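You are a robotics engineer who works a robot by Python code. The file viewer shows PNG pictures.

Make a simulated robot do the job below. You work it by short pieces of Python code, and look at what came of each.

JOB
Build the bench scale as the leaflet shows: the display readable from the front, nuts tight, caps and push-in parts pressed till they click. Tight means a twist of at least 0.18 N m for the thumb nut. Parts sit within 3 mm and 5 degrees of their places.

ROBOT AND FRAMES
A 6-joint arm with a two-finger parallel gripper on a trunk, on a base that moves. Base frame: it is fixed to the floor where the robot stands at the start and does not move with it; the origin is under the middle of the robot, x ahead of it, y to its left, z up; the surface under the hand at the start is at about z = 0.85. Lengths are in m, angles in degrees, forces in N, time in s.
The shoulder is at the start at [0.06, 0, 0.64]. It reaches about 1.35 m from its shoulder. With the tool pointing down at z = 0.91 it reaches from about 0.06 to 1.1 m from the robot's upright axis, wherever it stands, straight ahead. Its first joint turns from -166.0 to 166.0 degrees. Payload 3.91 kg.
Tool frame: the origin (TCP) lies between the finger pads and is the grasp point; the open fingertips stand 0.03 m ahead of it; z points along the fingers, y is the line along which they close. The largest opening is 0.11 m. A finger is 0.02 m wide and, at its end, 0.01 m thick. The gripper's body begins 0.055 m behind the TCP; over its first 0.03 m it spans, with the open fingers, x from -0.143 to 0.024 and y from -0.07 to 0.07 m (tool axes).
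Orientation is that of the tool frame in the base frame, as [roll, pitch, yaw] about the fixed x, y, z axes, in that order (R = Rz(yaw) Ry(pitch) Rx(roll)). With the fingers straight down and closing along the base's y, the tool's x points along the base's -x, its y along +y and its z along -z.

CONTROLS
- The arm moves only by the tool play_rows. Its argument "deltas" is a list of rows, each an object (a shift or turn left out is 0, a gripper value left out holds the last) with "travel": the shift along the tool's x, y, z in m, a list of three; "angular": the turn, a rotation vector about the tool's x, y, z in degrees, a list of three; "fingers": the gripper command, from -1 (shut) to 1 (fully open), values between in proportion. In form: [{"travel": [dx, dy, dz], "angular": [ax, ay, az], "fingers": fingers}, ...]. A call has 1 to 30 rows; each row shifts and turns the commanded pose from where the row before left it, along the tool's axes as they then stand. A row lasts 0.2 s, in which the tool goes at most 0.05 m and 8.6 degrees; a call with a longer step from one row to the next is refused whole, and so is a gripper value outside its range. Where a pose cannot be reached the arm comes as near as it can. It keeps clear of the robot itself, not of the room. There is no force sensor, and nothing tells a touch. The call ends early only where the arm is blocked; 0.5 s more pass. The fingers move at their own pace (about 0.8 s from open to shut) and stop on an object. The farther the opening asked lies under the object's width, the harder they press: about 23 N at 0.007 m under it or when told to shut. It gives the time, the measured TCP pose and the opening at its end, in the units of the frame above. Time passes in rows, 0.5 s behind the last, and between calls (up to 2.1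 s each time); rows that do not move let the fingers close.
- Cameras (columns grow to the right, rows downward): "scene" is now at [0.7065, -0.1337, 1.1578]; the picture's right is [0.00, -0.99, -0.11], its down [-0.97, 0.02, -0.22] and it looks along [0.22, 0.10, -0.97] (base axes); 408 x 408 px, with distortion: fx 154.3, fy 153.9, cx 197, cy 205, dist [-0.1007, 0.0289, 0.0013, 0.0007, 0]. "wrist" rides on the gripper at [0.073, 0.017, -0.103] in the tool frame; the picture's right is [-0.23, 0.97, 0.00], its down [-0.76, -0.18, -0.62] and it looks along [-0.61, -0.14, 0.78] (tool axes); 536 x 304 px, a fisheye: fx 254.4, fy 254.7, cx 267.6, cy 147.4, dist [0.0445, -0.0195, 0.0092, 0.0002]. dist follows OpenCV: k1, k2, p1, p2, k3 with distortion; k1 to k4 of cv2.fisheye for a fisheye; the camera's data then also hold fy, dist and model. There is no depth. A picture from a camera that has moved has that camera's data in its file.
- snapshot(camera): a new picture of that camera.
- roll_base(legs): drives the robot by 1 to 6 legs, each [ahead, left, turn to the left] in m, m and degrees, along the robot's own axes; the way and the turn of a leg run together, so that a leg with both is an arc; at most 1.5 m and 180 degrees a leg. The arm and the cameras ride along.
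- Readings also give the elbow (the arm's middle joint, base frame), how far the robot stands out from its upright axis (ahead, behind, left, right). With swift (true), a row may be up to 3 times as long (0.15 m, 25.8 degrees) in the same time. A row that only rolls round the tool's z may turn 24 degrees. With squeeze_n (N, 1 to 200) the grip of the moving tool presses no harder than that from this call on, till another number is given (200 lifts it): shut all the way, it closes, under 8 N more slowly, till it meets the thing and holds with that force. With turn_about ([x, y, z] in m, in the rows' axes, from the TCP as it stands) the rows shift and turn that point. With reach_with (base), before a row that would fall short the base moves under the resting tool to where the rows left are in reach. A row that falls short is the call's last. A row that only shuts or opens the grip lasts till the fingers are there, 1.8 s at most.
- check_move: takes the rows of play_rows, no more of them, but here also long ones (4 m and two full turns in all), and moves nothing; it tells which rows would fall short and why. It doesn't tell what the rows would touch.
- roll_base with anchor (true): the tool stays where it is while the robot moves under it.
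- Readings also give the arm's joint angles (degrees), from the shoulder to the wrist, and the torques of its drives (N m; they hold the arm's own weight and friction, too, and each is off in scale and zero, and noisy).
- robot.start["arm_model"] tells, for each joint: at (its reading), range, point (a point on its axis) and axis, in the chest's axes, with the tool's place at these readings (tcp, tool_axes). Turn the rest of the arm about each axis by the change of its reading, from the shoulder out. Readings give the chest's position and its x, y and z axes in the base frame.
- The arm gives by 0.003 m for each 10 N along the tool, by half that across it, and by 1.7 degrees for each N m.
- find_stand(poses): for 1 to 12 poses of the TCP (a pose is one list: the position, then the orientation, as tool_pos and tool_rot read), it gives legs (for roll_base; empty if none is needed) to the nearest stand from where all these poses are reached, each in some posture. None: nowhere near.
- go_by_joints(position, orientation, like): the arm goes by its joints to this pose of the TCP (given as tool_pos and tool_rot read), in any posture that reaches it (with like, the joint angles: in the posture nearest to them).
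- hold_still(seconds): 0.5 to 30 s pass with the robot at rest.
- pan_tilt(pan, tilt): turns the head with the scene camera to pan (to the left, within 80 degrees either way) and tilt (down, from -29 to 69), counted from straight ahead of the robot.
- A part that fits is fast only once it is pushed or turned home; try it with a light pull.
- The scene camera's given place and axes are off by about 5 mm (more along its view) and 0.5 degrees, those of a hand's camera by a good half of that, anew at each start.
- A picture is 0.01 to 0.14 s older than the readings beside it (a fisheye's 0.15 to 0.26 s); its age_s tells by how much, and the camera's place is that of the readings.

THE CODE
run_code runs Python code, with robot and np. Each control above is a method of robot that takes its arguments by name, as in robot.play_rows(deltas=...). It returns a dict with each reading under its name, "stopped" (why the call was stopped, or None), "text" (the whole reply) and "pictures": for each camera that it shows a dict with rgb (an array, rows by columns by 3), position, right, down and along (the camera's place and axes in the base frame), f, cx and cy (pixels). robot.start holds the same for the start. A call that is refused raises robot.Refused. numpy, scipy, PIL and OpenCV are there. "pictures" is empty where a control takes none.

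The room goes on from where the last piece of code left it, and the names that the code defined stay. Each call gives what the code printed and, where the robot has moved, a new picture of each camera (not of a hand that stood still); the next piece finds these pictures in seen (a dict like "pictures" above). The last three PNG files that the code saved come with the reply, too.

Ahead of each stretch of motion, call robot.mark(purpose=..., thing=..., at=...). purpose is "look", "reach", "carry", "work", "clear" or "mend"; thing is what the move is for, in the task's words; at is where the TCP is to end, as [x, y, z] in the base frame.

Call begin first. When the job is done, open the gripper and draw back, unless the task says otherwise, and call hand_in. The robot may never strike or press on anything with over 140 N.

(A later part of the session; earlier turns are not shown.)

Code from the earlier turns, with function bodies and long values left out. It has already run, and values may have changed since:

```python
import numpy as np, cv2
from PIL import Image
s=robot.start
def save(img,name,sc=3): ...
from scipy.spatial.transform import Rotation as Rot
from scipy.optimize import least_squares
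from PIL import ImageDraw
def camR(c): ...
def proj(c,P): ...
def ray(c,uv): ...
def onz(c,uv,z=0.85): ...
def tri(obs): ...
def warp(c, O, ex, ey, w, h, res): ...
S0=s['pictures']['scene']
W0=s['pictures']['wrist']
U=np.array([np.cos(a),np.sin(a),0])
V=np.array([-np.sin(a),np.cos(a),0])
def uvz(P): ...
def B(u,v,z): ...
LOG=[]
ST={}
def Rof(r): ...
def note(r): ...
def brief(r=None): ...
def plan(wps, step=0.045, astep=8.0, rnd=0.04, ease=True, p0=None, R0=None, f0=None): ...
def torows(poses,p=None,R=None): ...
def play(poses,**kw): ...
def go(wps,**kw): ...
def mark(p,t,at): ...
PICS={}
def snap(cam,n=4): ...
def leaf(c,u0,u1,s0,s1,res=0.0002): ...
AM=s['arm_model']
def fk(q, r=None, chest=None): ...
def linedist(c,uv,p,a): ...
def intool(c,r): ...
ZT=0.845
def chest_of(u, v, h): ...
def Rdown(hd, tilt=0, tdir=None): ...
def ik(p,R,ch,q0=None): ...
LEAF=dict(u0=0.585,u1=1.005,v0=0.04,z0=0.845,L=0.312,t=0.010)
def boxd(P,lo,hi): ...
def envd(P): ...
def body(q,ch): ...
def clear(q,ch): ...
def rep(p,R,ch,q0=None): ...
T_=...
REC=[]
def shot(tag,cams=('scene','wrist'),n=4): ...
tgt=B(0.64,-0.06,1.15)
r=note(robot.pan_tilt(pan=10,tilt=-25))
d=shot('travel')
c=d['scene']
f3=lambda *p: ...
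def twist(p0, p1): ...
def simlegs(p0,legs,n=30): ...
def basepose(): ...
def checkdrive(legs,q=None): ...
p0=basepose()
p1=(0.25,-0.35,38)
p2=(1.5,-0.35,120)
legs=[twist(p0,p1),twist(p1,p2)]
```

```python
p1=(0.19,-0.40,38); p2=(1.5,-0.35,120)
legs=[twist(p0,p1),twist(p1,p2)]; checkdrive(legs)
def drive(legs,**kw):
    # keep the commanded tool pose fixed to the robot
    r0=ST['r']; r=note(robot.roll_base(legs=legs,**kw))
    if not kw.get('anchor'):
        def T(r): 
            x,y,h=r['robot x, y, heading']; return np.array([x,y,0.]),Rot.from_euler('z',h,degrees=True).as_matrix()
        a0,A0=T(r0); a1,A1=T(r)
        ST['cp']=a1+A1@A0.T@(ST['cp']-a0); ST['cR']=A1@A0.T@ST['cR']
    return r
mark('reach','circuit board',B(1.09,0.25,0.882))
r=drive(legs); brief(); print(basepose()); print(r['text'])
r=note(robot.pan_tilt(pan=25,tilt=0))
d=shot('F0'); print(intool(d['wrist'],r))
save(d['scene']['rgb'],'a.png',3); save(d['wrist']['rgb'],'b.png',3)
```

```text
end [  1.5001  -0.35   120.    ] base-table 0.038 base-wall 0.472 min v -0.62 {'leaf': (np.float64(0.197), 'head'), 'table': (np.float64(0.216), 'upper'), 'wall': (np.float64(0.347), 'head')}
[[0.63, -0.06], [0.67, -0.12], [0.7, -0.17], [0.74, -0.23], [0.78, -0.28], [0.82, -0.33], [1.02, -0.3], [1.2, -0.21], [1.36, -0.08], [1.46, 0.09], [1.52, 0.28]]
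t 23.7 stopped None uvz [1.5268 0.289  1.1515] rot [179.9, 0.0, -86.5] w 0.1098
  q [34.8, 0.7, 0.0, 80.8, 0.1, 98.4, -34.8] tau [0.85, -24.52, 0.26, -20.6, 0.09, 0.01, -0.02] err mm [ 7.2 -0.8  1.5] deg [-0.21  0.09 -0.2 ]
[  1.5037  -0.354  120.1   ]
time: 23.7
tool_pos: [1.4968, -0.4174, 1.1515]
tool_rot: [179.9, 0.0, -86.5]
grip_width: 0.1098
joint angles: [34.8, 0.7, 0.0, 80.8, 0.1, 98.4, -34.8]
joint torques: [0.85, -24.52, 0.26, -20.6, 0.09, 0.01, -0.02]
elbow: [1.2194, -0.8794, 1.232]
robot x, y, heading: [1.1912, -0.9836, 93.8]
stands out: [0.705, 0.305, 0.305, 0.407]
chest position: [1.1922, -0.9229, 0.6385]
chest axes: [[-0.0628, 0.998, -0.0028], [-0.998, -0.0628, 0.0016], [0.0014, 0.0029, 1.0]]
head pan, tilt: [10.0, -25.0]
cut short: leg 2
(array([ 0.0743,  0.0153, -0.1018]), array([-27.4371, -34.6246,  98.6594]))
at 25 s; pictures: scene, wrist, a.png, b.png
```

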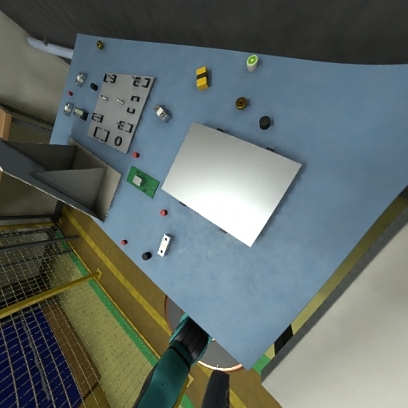

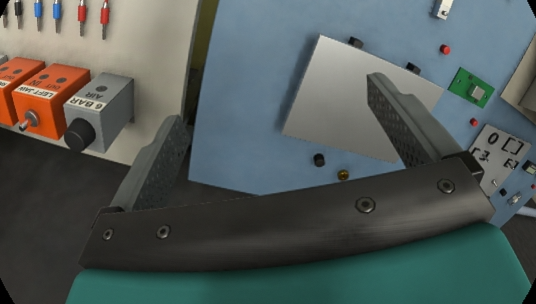

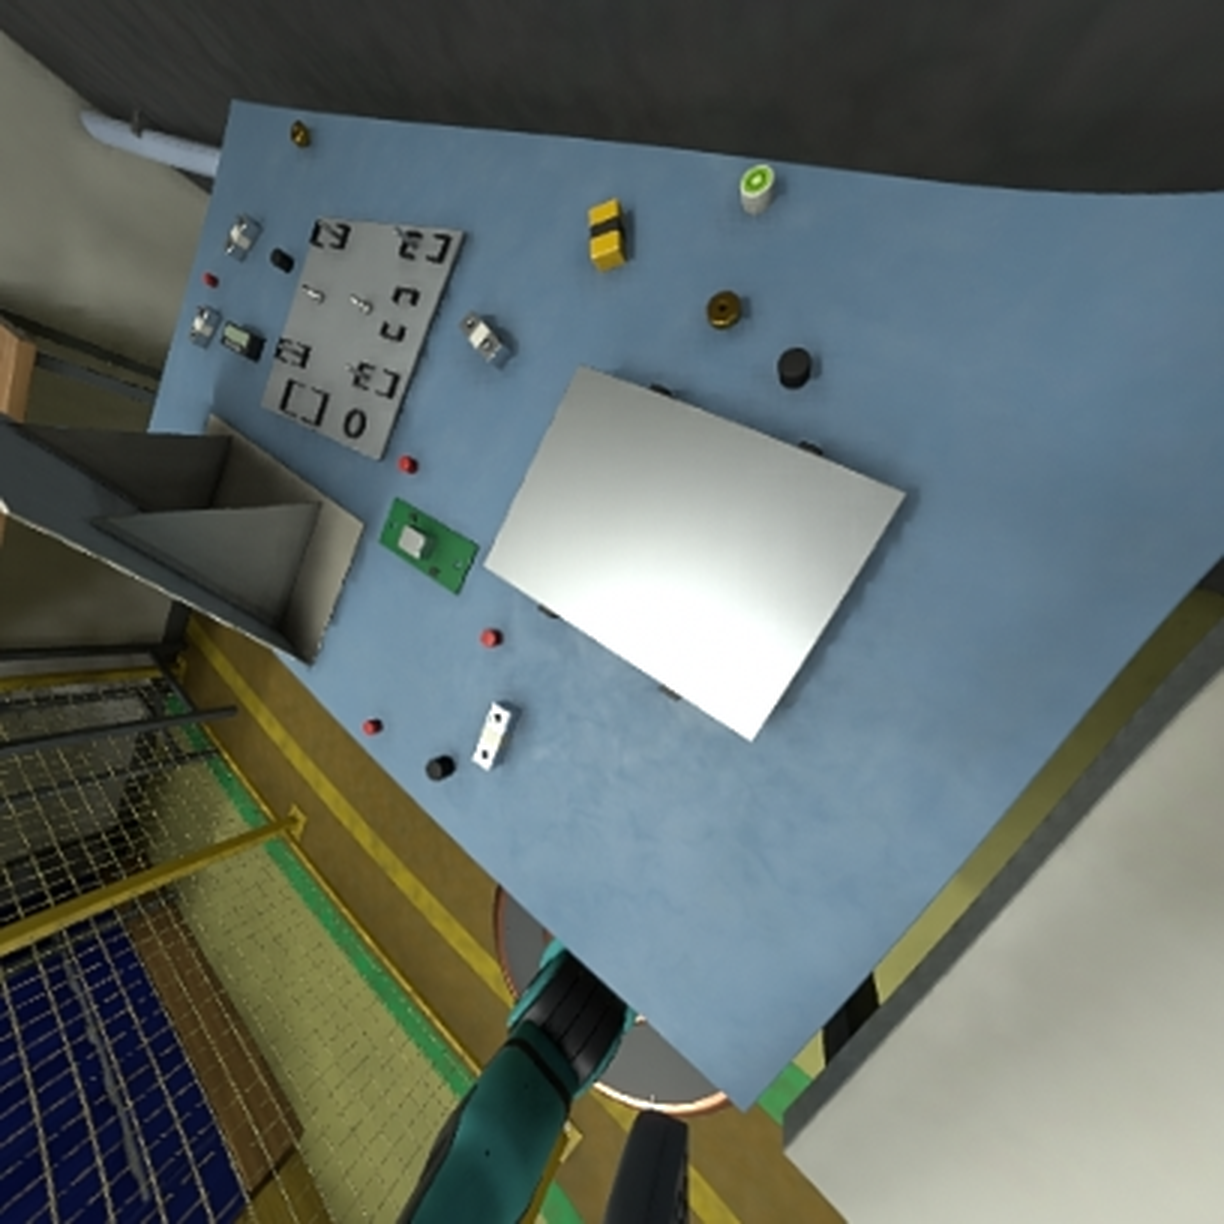

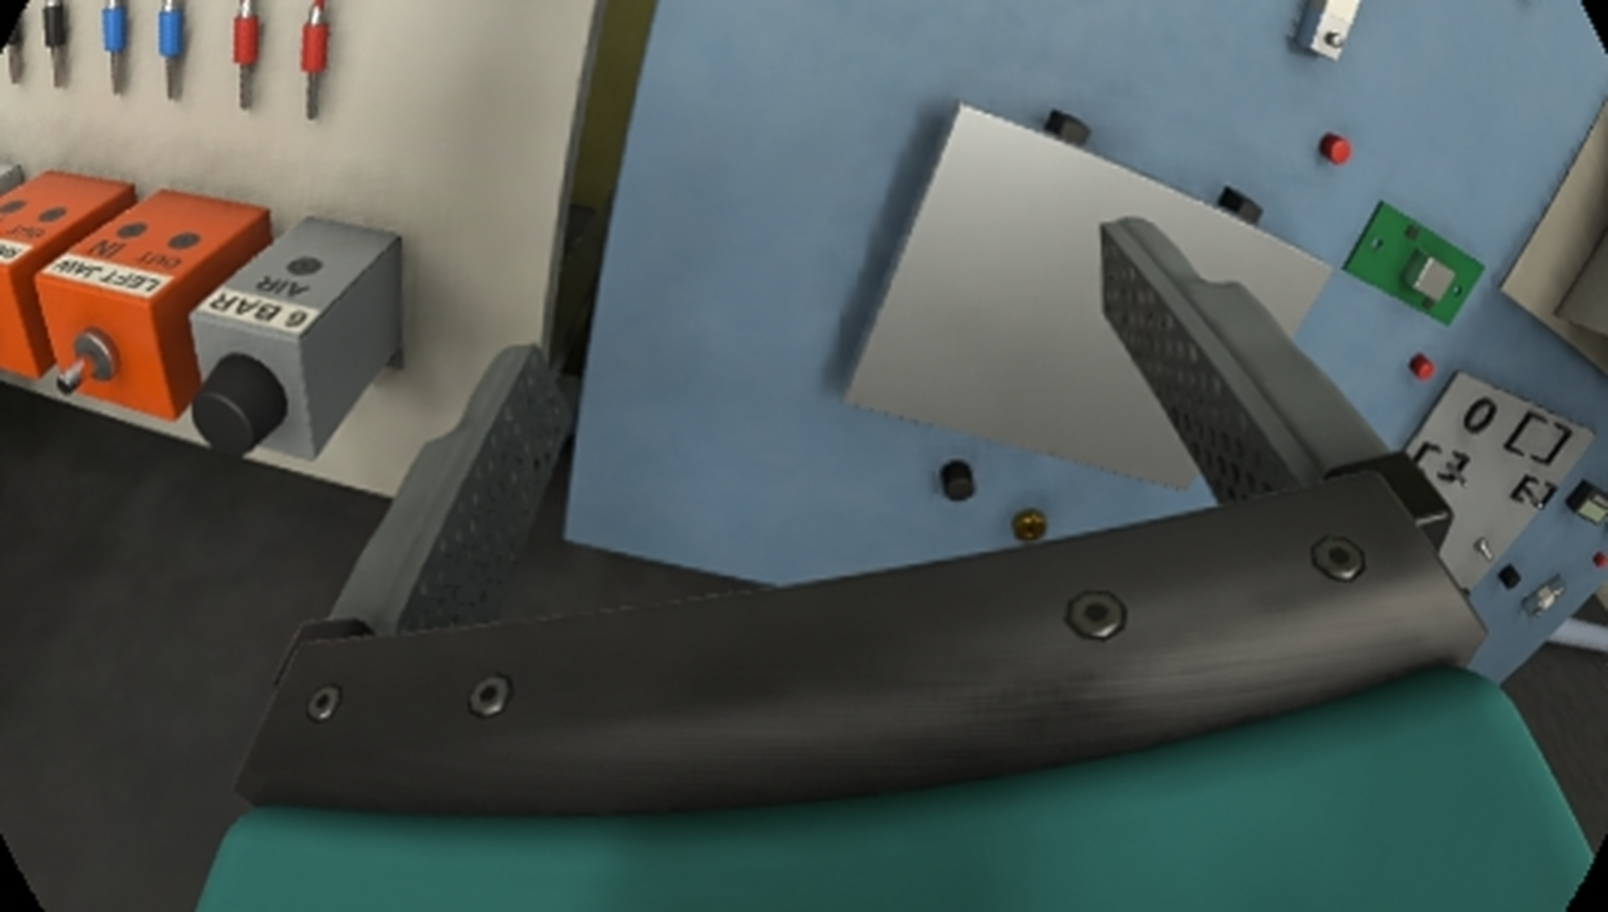

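```python
def top(c,u0,u1,v0,v1,z,res,grid=None):
    img=warp(c,B(u0,v1,z),U,-V,int(round((u1-u0)/res)),int(round((v1-v0)/res)),res); im=Image.fromarray(img)
    if grid:
        dr=ImageDraw.Draw(im,'RGBA')
        for u in np.arange(np.ceil(u0/grid)*grid,u1,grid):
            x=(u-u0)/res; dr.line([(x,0),(x,im.height)],fill=(255,255,0,70)); dr.text((x+2,2),'%.3f'%u,fill=(255,255,255))
        for v in np.arange(np.ceil(v0/grid)*grid,v1,grid):
            y=(v1-v)/res; dr.line([(0,y),(im.width,y)],fill=(255,255,0,70)); dr.text((2,y+2),'%.3f'%v,fill=(255,255,255))
    return im
F0=PICS['F0']; cs=F0['scene']; cw=F0['wrist']
top(cs,0.35,1.65,0,0.7,ZT,0.0008,0.1).save('a.png')
top(S0,0.35,1.65,0,0.7,ZT,0.0008,0.1).save('b.png')
for n,ob in [('platter FR',[(cs,(752,741)),(cw,(961,102))]),('platter BR',[(cs,(906,493)),(cw,(846,400))]),('platter FL',[(cs,(485,566)),(cw,(1333,269)),(S0,(800,122))]),('platter BL',[(cs,(579,365)),(cw,(1188,490)),(S0,(613,85))]),
  ('pcb FR',[(cs,(459,594)),(cw,(1380,200)),(S0,(824,210))]),('pcb BR',[(cs,(479,544)),(cw,(1342,267)),(S0,(766,199))]),('pcb BL',[(cs,(396,497)),(cw,(1450,325)),(S0,(719,299))]),('pcb FL',[(cs,(378,540)),(cw,(1485,266)),(S0,(779,315))]),
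  ('plate FR',[(cs,(379,458)),(cw,(1457,370)),(S0,(670,319))]),('plate FL',[(cs,(261,403)),(cw,(1595,432)),(S0,(541,607))]),('plate BR',[(cs,(463,230)),(S0,(415,264))]),('plate BL',[(cs,(315,218)),(S0,(273,505))]),
  ('leaf topR',[(cs,(5,512)),(PICS['travel']['scene'],(530,191))]),('leaf botR',[(cs,(311,666)),(PICS['travel']['scene'],(752,545))]),('table BR',[(cw,(565,540)),(cw,(566,540))])]:
    P,e=tri([(c_,f3(*p)) for c_,p in ob]); print(n,uvz(P),e)
```

```text
platter FR [1.4516 0.2768 0.8786] [0.3, 0.3]
platter BR [1.4518 0.4549 0.891 ] [1.3, 1.3]
platter FL [1.2    0.2779 0.8842] [2.5, 2.6, 0.5]
platter BL [1.2005 0.4566 0.8866] [3.3, 4.2, 1.5]
pcb FR [1.1608 0.2294 0.8497] [2.3, 3.6, 1.8]
pcb BR [1.1579 0.2819 0.8488] [2.2, 3.3, 1.5]
pcb BL [1.0289 0.2773 0.851 ] [3.7, 3.9, 0.8]
pcb FL [1.0304 0.2255 0.8513] [2.7, 3.8, 1.6]
plate FR [0.9894 0.3049 0.8555] [2.4, 2.7, 0.7]
plate FL [0.7296 0.2858 0.8615] [5.2, 5.4, 0.8]
plate BR [0.975  0.5557 0.8554] [0.3, 0.3]
plate BL [0.7129 0.5313 0.8605] [1.4, 1.4]
leaf topR [1.0034 0.192  1.1097] [1.7, 1.7]
leaf botR [1.0024 0.0454 0.8527] [0.1, 0.1]
table BR [1.5506 0.2167 1.2533] [0.0, 0.0]
at 25 s; pictures: a.png, b.png
```

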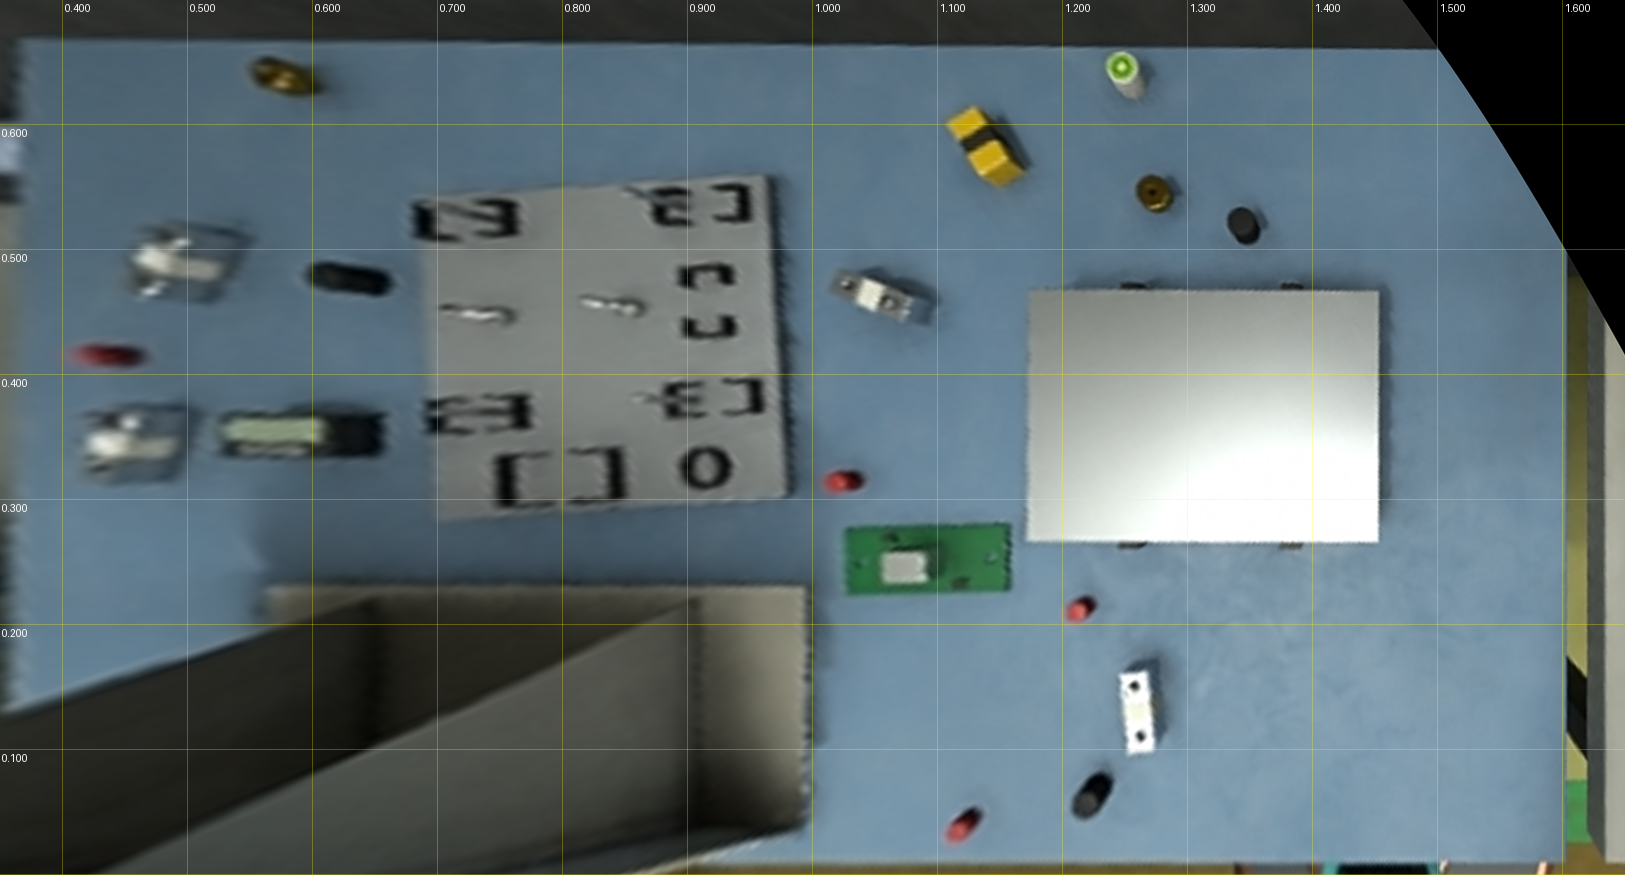

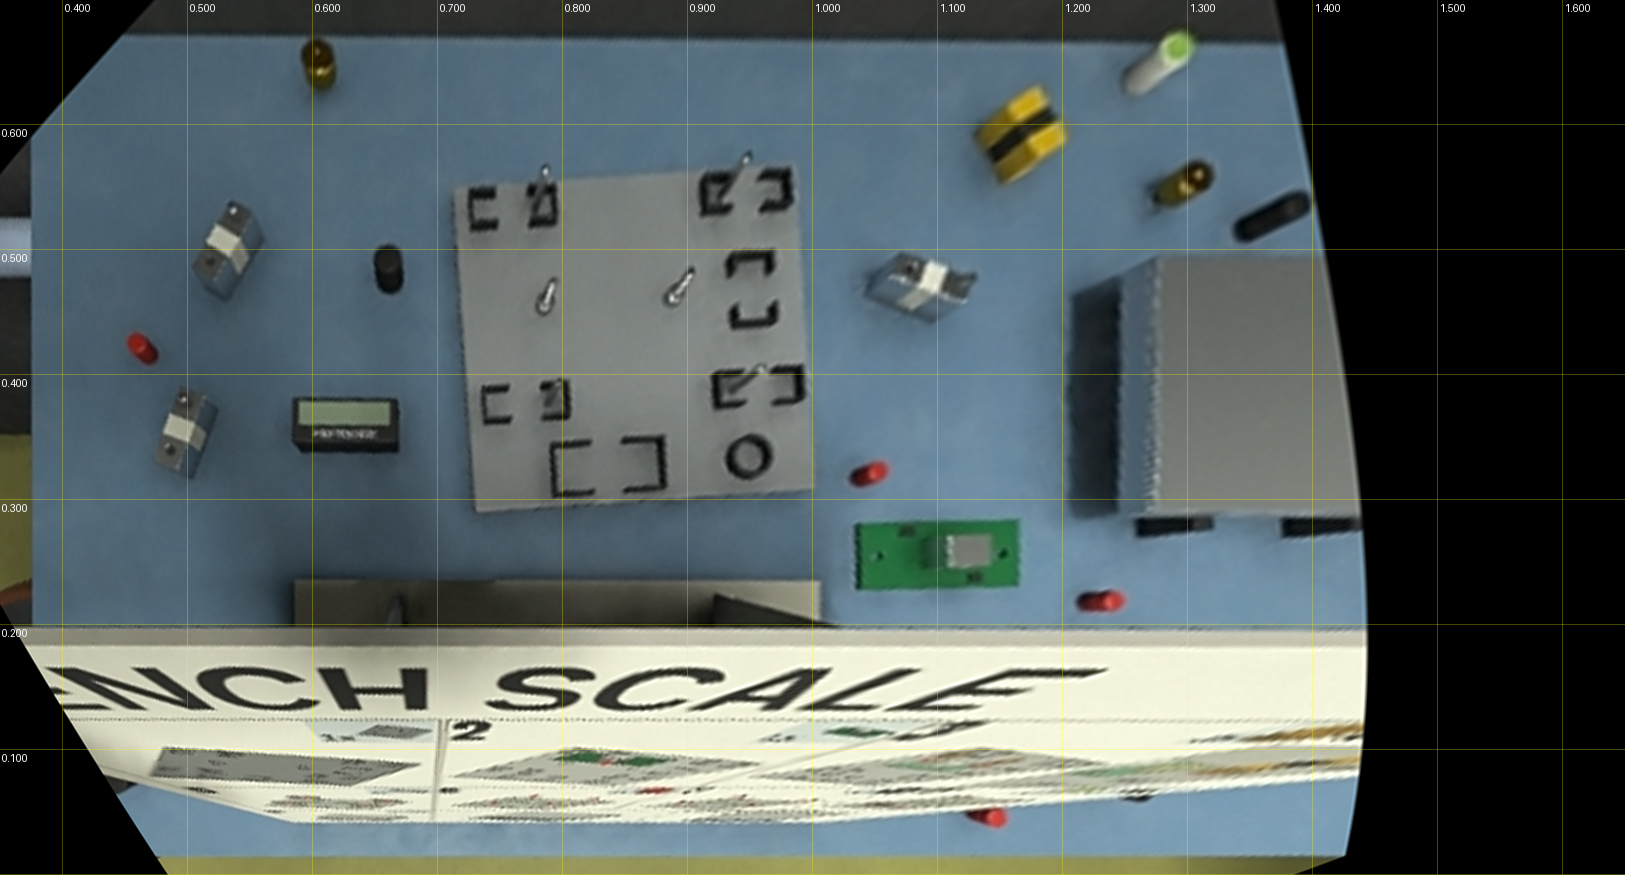

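```python
ZT=0.85; LEAF.update(u0=0.585,u1=1.004,v0=0.043,z0=0.85,L=0.303,t=0.008)
def chnow(): r=ST['r']; return np.array(r['chest position']),np.array(r['chest axes']).T
def tcp(tip,R): return np.asarray(tip)-0.03*R[:,2]
T_={'pcb pick':(1.096,0.253,0.858,181),'pcb':(0.835,0.456,0.868,184),'studR':(0.885,0.459,0.868,184),'cellFR':(0.945,0.385,0.862,184),'capFR':(0.925,0.385,0.878,184),'cellBR':(0.935,0.535,0.862,184),'level':(0.945,0.33,0.865,184),'batt':(0.945,0.463,0.862,94),'cellBL':(0.755,0.522,0.862,184),'cellFL':(0.765,0.372,0.862,184)}
for st in [tuple(basepose()),(1.58,-0.33,130)]:
    ch=chest_of(*st); print(st)
    for k,(u,v,z,hd) in T_.items():
        for tl in (0,10,20):
            R=Rdown(hd,tl); print('   ',k,tl,rep(tcp(B(u,v,z),R),R,ch))
```

```text
(np.float64(1.503429478833429), np.float64(-0.35435417617779563), np.float64(120.1))
    pcb pick 0 leaf 41 head table 80 head wall 448 grip q2 9 q3 99 q6 -57
    pcb pick 10 leaf 34 head table 83 grip wall 447 grip q2 7 q3 101 q6 -63
    pcb pick 20 leaf 39 head table 74 grip wall 447 grip q2 5 q3 104 q6 -71
    pcb 0 leaf -5 fore table 47 upper wall 244 grip q2 44 q3 43 q6 -54
    pcb 10 leaf 13 fore table 65 upper wall 242 grip q2 40 q3 50 q6 -56
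    pcb 20 leaf 36 fore table 79 upper wall 240 grip q2 37 q3 56 q6 -60
    studR 0 leaf 18 fore table 69 upper wall 241 grip q2 39 q3 51 q6 -56
    studR 10 leaf 43 fore table 83 upper wall 239 grip q2 36 q3 56 q6 -59
    studR 20 leaf 68 fore table 84 grip wall 237 grip q2 34 q3 62 q6 -64
    cellFR 0 leaf 23 fore table 84 head wall 315 grip q2 28 q3 71 q6 -56
    cellFR 10 leaf 49 fore table 87 grip wall 313 grip q2 25 q3 75 q6 -61
    cellFR 20 leaf 76 fore table 78 grip wall 311 grip q2 24 q3 79 q6 -67
    capFR 0 leaf 15 fore table 100 head wall 315 grip q2 29 q3 67 q6 -55
    capFR 10 leaf 39 fore table 103 grip wall 313 grip q2 27 q3 72 q6 -59
    capFR 20 leaf 64 fore table 94 grip wall 311 grip q2 24 q3 76 q6 -65
    cellBR 0 leaf 74 elbow table 26 upper wall 165 grip q2 45 q3 42 q6 -61
    cellBR 10 leaf 101 elbow table 41 upper wall 163 grip q2 41 q3 48 q6 -63
    cellBR 20 leaf 126 fore table 54 upper wall 161 grip q2 39 q3 54 q6 -68
    level 0 leaf -2 fore table 87 head wall 370 grip q2 23 q3 78 q6 -54
    level 10 leaf 23 fore table 90 grip wall 368 grip q2 21 q3 81 q6 -59
    level 20 leaf 50 fore table 81 grip wall 366 grip q2 19 q3 85 q6 -65
    batt 0 leaf 55 fore table 84 head wall 154 head q2 35 q3 59 q6 30
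    batt 10 leaf 40 fore table 87 grip wall 176 head q2 31 q3 66 q6 32
    batt 20 leaf 23 fore table 78 grip wall 201 head q2 27 q3 73 q6 37
    cellBL 0 UNREACH leaf 22 elbow table -52 upper wall 197 grip q2 62 q3 9 q6 -53
    cellBL 10 UNREACH leaf 39 elbow table -52 upper wall 185 grip q2 62 q3 9 q6 -52
    cellBL 20 leaf 36 elbow table -43 upper wall 174 grip q2 56 q3 21 q6 -54
    cellFL 0 leaf -44 fore table 79 upper wall 328 grip q2 42 q3 48 q6 -47
    cellFL 10 leaf -44 fore table 87 grip wall 326 grip q2 38 q3 55 q6 -50
    cellFL 20 leaf -37 fore table 78 grip wall 324 grip q2 34 q3 61 q6 -55
(1.58, -0.33, 130)
    pcb pick 0 leaf 41 head table 80 head wall 448 grip q2 11 q3 96 q6 -51
    pcb pick 10 leaf 34 head table 83 grip wall 447 grip q2 9 q3 99 q6 -57
    pcb pick 20 leaf 39 head table 74 grip wall 447 grip q2 7 q3 102 q6 -65
    pcb 0 leaf 23 fore table 2 upper wall 244 grip q2 50 q3 31 q6 -50
    pcb 10 leaf 34 fore table 32 upper wall 242 grip q2 45 q3 41 q6 -52
    pcb 20 leaf 55 fore table 51 upper wall 240 grip q2 41 q3 49 q6 -56
    studR 0 leaf 38 fore table 37 upper wall 241 grip q2 44 q3 43 q6 -52
    studR 10 leaf 60 fore table 55 upper wall 239 grip q2 40 q3 50 q6 -55
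    studR 20 leaf 84 fore table 68 upper wall 237 grip q2 37 q3 56 q6 -59
    cellFR 0 leaf 34 fore table 84 head wall 315 grip q2 31 q3 66 q6 -52
    cellFR 10 leaf 60 fore table 87 grip wall 313 grip q2 28 q3 70 q6 -56
    cellFR 20 leaf 87 fore table 78 grip wall 311 grip q2 26 q3 75 q6 -62
    capFR 0 leaf 24 fore table 100 head wall 315 grip q2 33 q3 61 q6 -51
    capFR 10 leaf 50 fore table 103 grip wall 313 grip q2 30 q3 67 q6 -55
    capFR 20 leaf 75 fore table 94 grip wall 311 grip q2 27 q3 72 q6 -60
    cellBR 0 leaf 100 elbow table -8 upper wall 165 grip q2 49 q3 33 q6 -57
    cellBR 10 leaf 124 fore table 14 upper wall 163 grip q2 45 q3 42 q6 -59
    cellBR 20 leaf 147 fore table 31 upper wall 161 grip q2 42 q3 49 q6 -63
    level 0 leaf 5 fore table 87 head wall 370 grip q2 27 q3 73 q6 -50
    level 10 leaf 30 fore table 90 grip wall 368 grip q2 24 q3 77 q6 -54
    level 20 leaf 57 fore table 81 grip wall 366 grip q2 22 q3 81 q6 -60
    batt 0 leaf 72 fore table 62 upper wall 154 head q2 38 q3 53 q6 34
    batt 10 leaf 54 fore table 87 grip wall 176 head q2 34 q3 61 q6 36
    batt 20 leaf 35 fore table 78 grip wall 201 head q2 31 q3 68 q6 41
    cellBL 0 UNREACH leaf 36 elbow table -52 upper wall 209 grip q2 63 q3 9 q6 -49
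    cellBL 10 UNREACH leaf 54 elbow table -52 upper wall 197 grip q2 63 q3 9 q6 -49
    cellBL 20 UNREACH leaf 73 elbow table -52 upper wall 184 grip q2 63 q3 9 q6 -50
    cellFL 0 leaf -44 fore table 34 upper wall 328 grip q2 48 q3 35 q6 -44
    cellFL 10 leaf -37 fore table 61 upper wall 326 grip q2 43 q3 45 q6 -46
    cellFL 20 leaf -22 fore table 78 grip wall 324 grip q2 39 q3 54 q6 -50
at 25 s; pictures: none, as the robot has not moved
```

```python
def headR(pan,tilt):
    p,t=np.radians([pan,tilt]); al=np.array([np.sin(t),np.cos(t)*np.sin(p),np.cos(t)*np.cos(p)]); ri=np.array([0,-np.cos(p),np.sin(p)])
    return np.stack([ri,np.cross(al,ri),al],1)
data=[(S0,W0,LOG[0]),(PICS['L1'],None,LOG[2]),(PICS['L2'],None,LOG[3]),(PICS['L3'],PICS['L3w'],LOG[5]),(PICS['arm'],PICS['L3w'],LOG[6]),(PICS['travel']['scene'],PICS['travel']['wrist'],PICS['travel']['r']),(cs,cw,F0['r'])]
A=[];b=[]
for sc,wc,r in data:
    R=Rof(r); H=headR(*r['head pan, tilt']); p=R.T@(sc['position']-r['tool_pos'])
    print(r['head pan, tilt'],p,np.degrees(Rot.from_matrix(R.T@camR(sc)@H.T).as_rotvec()).round(2), None if wc is None else (intool(wc,r)[0],np.degrees(Rot.from_matrix(R.T@camR(wc)@(Rof(s).T@camR(W0)).T).as_rotvec()).round(2)))
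    Hp=headR(r['head pan, tilt'][0],0)
    A.append(np.c_[np.eye(3),H,Hp[:,2]]); b.append(p)
x=np.linalg.lstsq(np.vstack(A),np.hstack(b),rcond=None)[0]; print(x); print(((np.hstack(b)-np.vstack(A)@x)*1000).reshape(-1,3).round(1))
```

```text
[6.1, -12.8] [-0.1292  0.0088 -0.0437] [-0.04  0.16 -0.02] (array([ 0.0731,  0.0164, -0.0996]), array([0., 0., 0.]))
[57.1, -22.0] [-0.1437  0.0652 -0.0878] [0.06 0.07 0.02] None
[25.0, -12.0] [-0.1292  0.0367 -0.0518] [-0.02  0.1  -0.01] None
[49.9, -20.9] [-0.1406  0.0603 -0.0803] [-0.02 -0.01  0.09] (array([ 0.0731,  0.0188, -0.1023]), array([ 0.09, -0.14,  0.04]))
[80.1, 48.0] [-0.0311  0.0804 -0.117 ] [ 0.02 -0.    0.08] (array([ 0.0731,  0.0188, -0.1024]), array([ 0.09, -0.14,  0.04]))
[10.0, -25.0] [-0.1473  0.0131 -0.0558] [-0.    0.02  0.08] (array([ 0.072 ,  0.0173, -0.0991]), array([-0.07, -0.28,  0.16]))
[25.0, -0.1] [-0.1093  0.0399 -0.0452] [ 0.01 -0.02 -0.09] (array([ 0.0743,  0.0153, -0.1018]), array([ 0.02, -0.29, -0.04]))
[-0.0843 -0.0011 -0.1302 -0.001  -0.0252  0.0942  0.0005]
[[ 0.6 -0.3  0.2]
 [-0.7 -0.1  0.6]
 [-0.7 -0.  -0.4]
 [ 0.8 -0.1 -0.6]
 [-0.   0.2  0.1]
 [-0.4  0.2  0.5]
 [ 0.3  0.1 -0.4]]
at 25 s; pictures: none, as the robot has not moved
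```

```python
HP=np.array([-0.0843,-0.0011,-0.1302]); HO=np.array([-0.001,-0.0252,0.0945])
_body0=body
def body(q,ch):
    o=_body0(q,ch); pts,ax,T=fk(q,chest=ch); cam=HP+headR(*ST['r']['head pan, tilt'])@HO
    o['head']=((HP+(cam-HP)*np.linspace(0,0.8,5)[:,None])@T.T+pts[7],0.04)
    return o
def pathcheck(ps,ch=None,every=1):
    ch=ch or chnow(); q=ST['r']['joint angles']; best={}; qs=[]; emax=0
    for p,R,f in ps[::every]+[ps[-1]]:
        q,e=ik(p,R,ch,q); qs.append(q); emax=max(emax,e)
        for k,v in clear(q,ch).items():
            if k not in best or v[0]<best[k][0]: best[k]=v
    qs=np.array(qs)
    print('rows',len(ps),'ikerr %.4f'%emax,{k:(int(v[0]*1000),v[1]) for k,v in best.items()},'q5',qs[:,5].min().round(),qs[:,5].max().round(),'q6',qs[:,6].min().round(),qs[:,6].max().round())
    return best,emax
def sync(): ST['cp']=ST['p'].copy(); ST['cR']=ST['R'].copy()
def fw(w): return 2*w/0.11-1
def move(wps,minclear=0.012,**kw):
    pk={k:kw.pop(k) for k in ('step','astep','rnd','ease') if k in kw}
    ps=plan(wps,**pk); best,e=pathcheck(ps)
    assert e<0.002 and min(v[0] for v in best.values())>minclear,'clearance'
    r=play(ps,**kw); brief(); return r
r=note(robot.pan_tilt(pan=0,tilt=15)); sync()
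Rp=Rdown(181.5,18); tgt=tcp(B(1.100,0.253,0.935),Rp)
mark('reach','circuit board',tcp(B(1.096,0.253,0.858),Rp))
r=move([(B(1.20,0.27,1.04),Rdown(175,14),fw(0.07)),(tgt,Rp,fw(0.065))],rnd=0.06)
d=shot('pcb0'); save(d['scene']['rgb'],'a.png',3); save(d['wrist']['rgb'],'b.png',3)
```

```text
rows 12 ikerr 0.0000 {'leaf': (39, 'head'), 'table': (148, 'head'), 'wall': (377, 'head')} q5 70.0 97.0 q6 -67.0 -37.0
t 30.2 stopped None uvz [1.1091 0.2519 0.9636] rot [180.0, 17.9, -24.7] w 0.0651
  q [1.1, 3.7, 0.0, 98.2, 16.9, 70.3, -67.5] tau [0.97, -27.54, 0.34, -20.96, 0.58, 0.02, 0.0] err mm [-0.7 -1.1  0.1] deg [-0.04 -0.09  0.1 ]
at 30 s; pictures: scene, wrist, a.png, b.png
```

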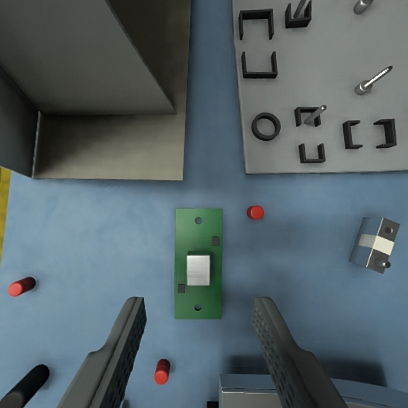

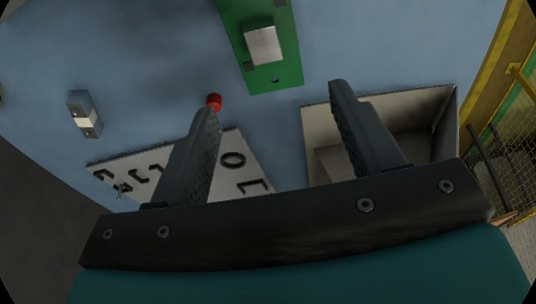

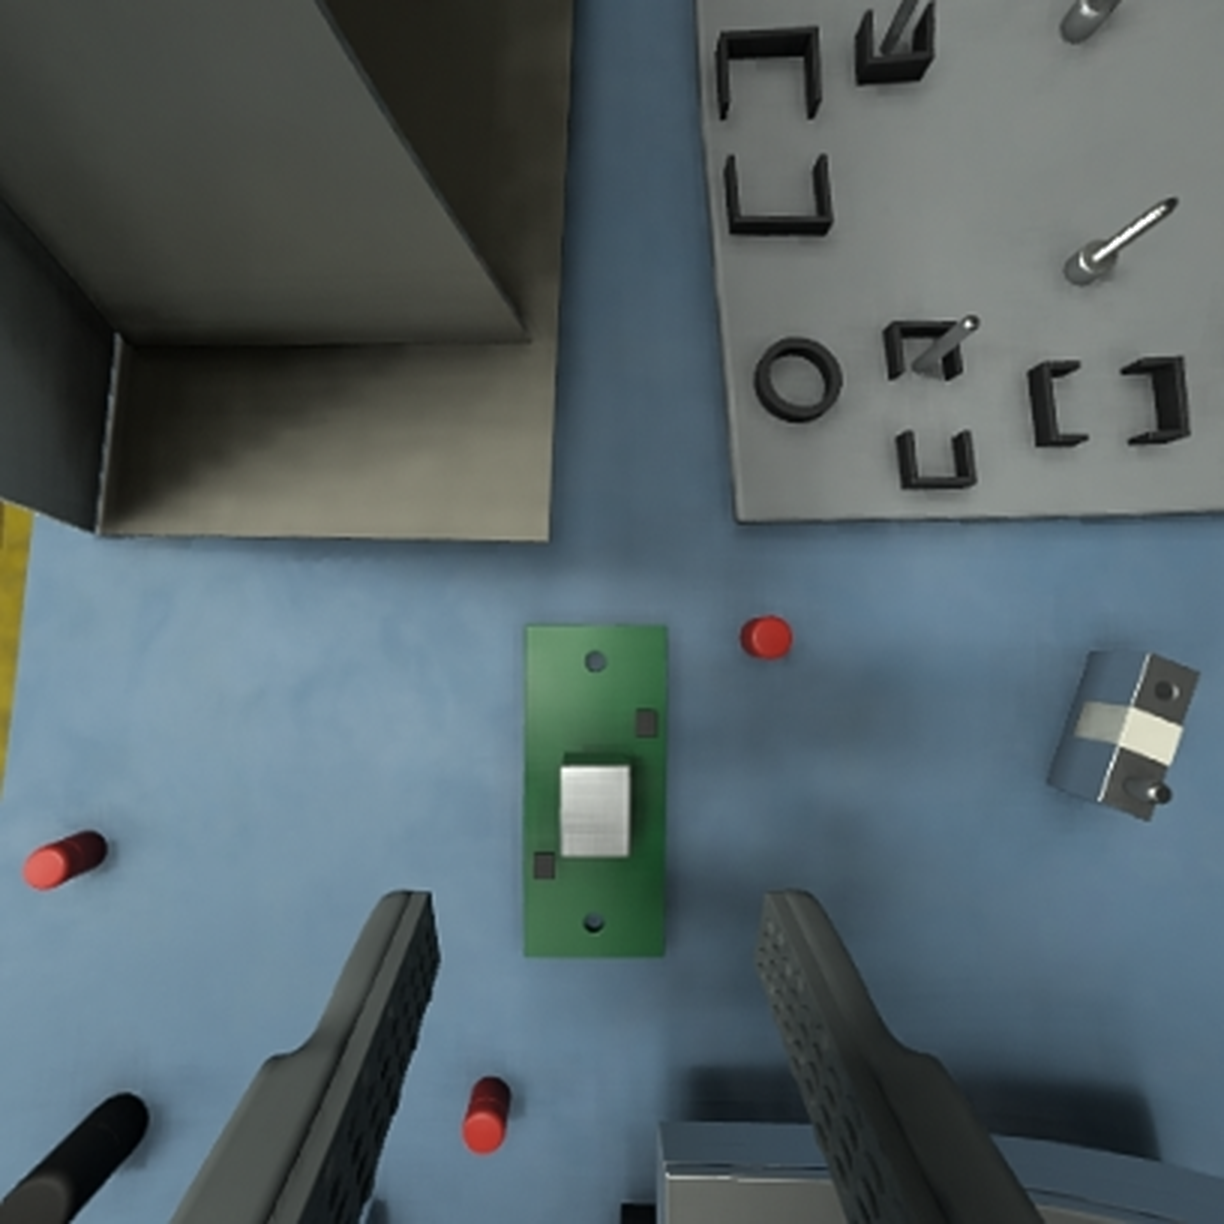

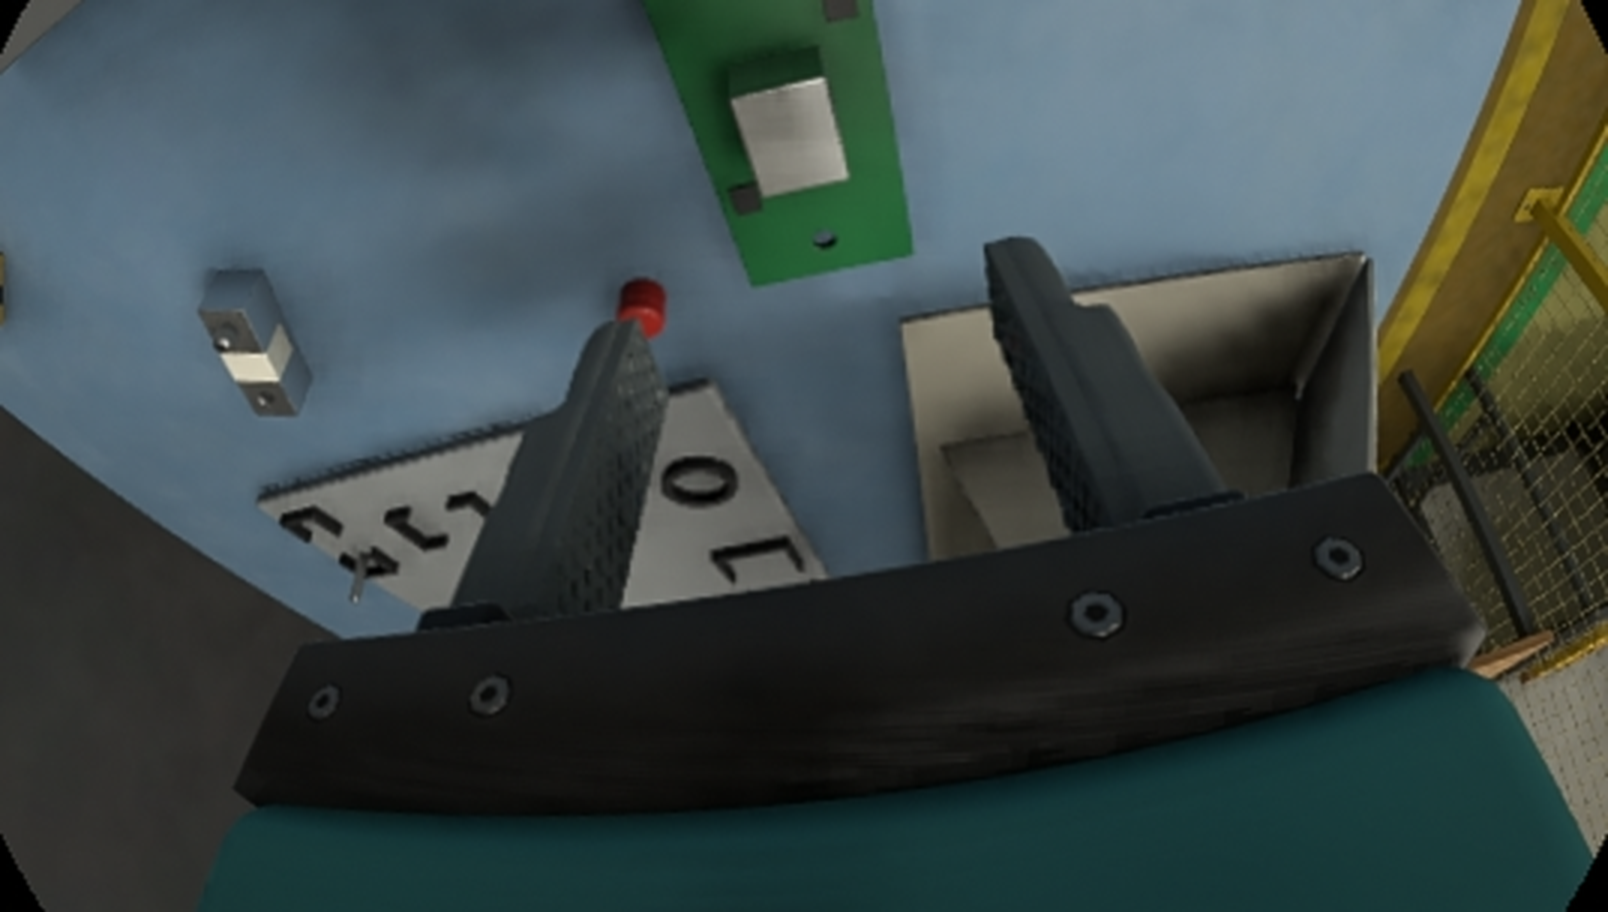

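```python
cs=d['scene']; cw=d['wrist']; Fs=F0['scene']
for n,ob in [('pcb BL',[(cs,(667,626)),(cw,(752,287))]),('pcb FL',[(cs,(526,625)),(cw,(913,253))]),('hole L',[(cs,(595,661)),(cw,(824,239))]),
 ('chip BL',[(cs,(630,766)),(cw,(763,196))]),('chip FL',[(cs,(561,766)),(cw,(849,177))]),('chip BR',[(cs,(629,855)),(cw,(733,98))]),('chip FR',[(cs,(560,856)),(cw,(824,78))]),
 ('plate FR',[(cs,(737,519)),(cw,(712,386))]),('ring',[(cs,(798,378)),(cw,(699,482))]),('foot',[(cs,(548,541)),(cw,(902,321))]),('cell pin',[(cs,(1160,793)),(cw,(222,343))]),('cell hole',[(cs,(1167,690)),(cw,(265,398))]),
 ('stud tip',[(cs,(1175,202)),(S0,(441,350))]),('post tip',[(cs,(973,321)),(S0,(548,325))]),('cap top',[(cs,(770,637)),(Fs,(405,462)),(S0,(679,273))])]:
    P,e=tri([(c_,f3(*p)) for c_,p in ob]); print(n,uvz(P),e)
top(cs,0.70,1.02,0.27,0.57,0.856,0.00022,0.02).save('a.png')
top(S0,0.70,1.02,0.27,0.57,0.856,0.00025,0.02).save('b.png')
```

```text
pcb BL [1.0328 0.2779 0.8492] [0.5, 0.5]
pcb FL [1.0338 0.2236 0.8477] [2.1, 2.1]
hole L [1.0466 0.2509 0.8476] [1.1, 1.1]
chip BL [1.081  0.2637 0.8639] [0.9, 0.9]
chip FL [1.0817 0.2397 0.8636] [1.6, 1.6]
chip BR [1.1126 0.2643 0.8614] [1.0, 1.0]
chip FR [1.1134 0.2406 0.8621] [1.1, 1.1]
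plate FR [0.9933 0.3028 0.8564] [0.5, 0.5]
ring [0.9418 0.3237 0.8651] [1.0, 1.0]
foot [1.0018 0.2307 0.8486] [2.3, 2.3]
cell pin [1.0887 0.4589 0.8676] [3.5, 3.5]
cell hole [1.0522 0.4718 0.8622] [4.2, 4.2]
stud tip [0.8795 0.4519 0.8773] [1.8, 1.8]
post tip [0.9264 0.3788 0.8816] [1.2, 1.2]
cap top [1.0359 0.3165 0.858 ] [2.3, 1.4, 1.0]
at 30 s; pictures: a.png, b.png
```

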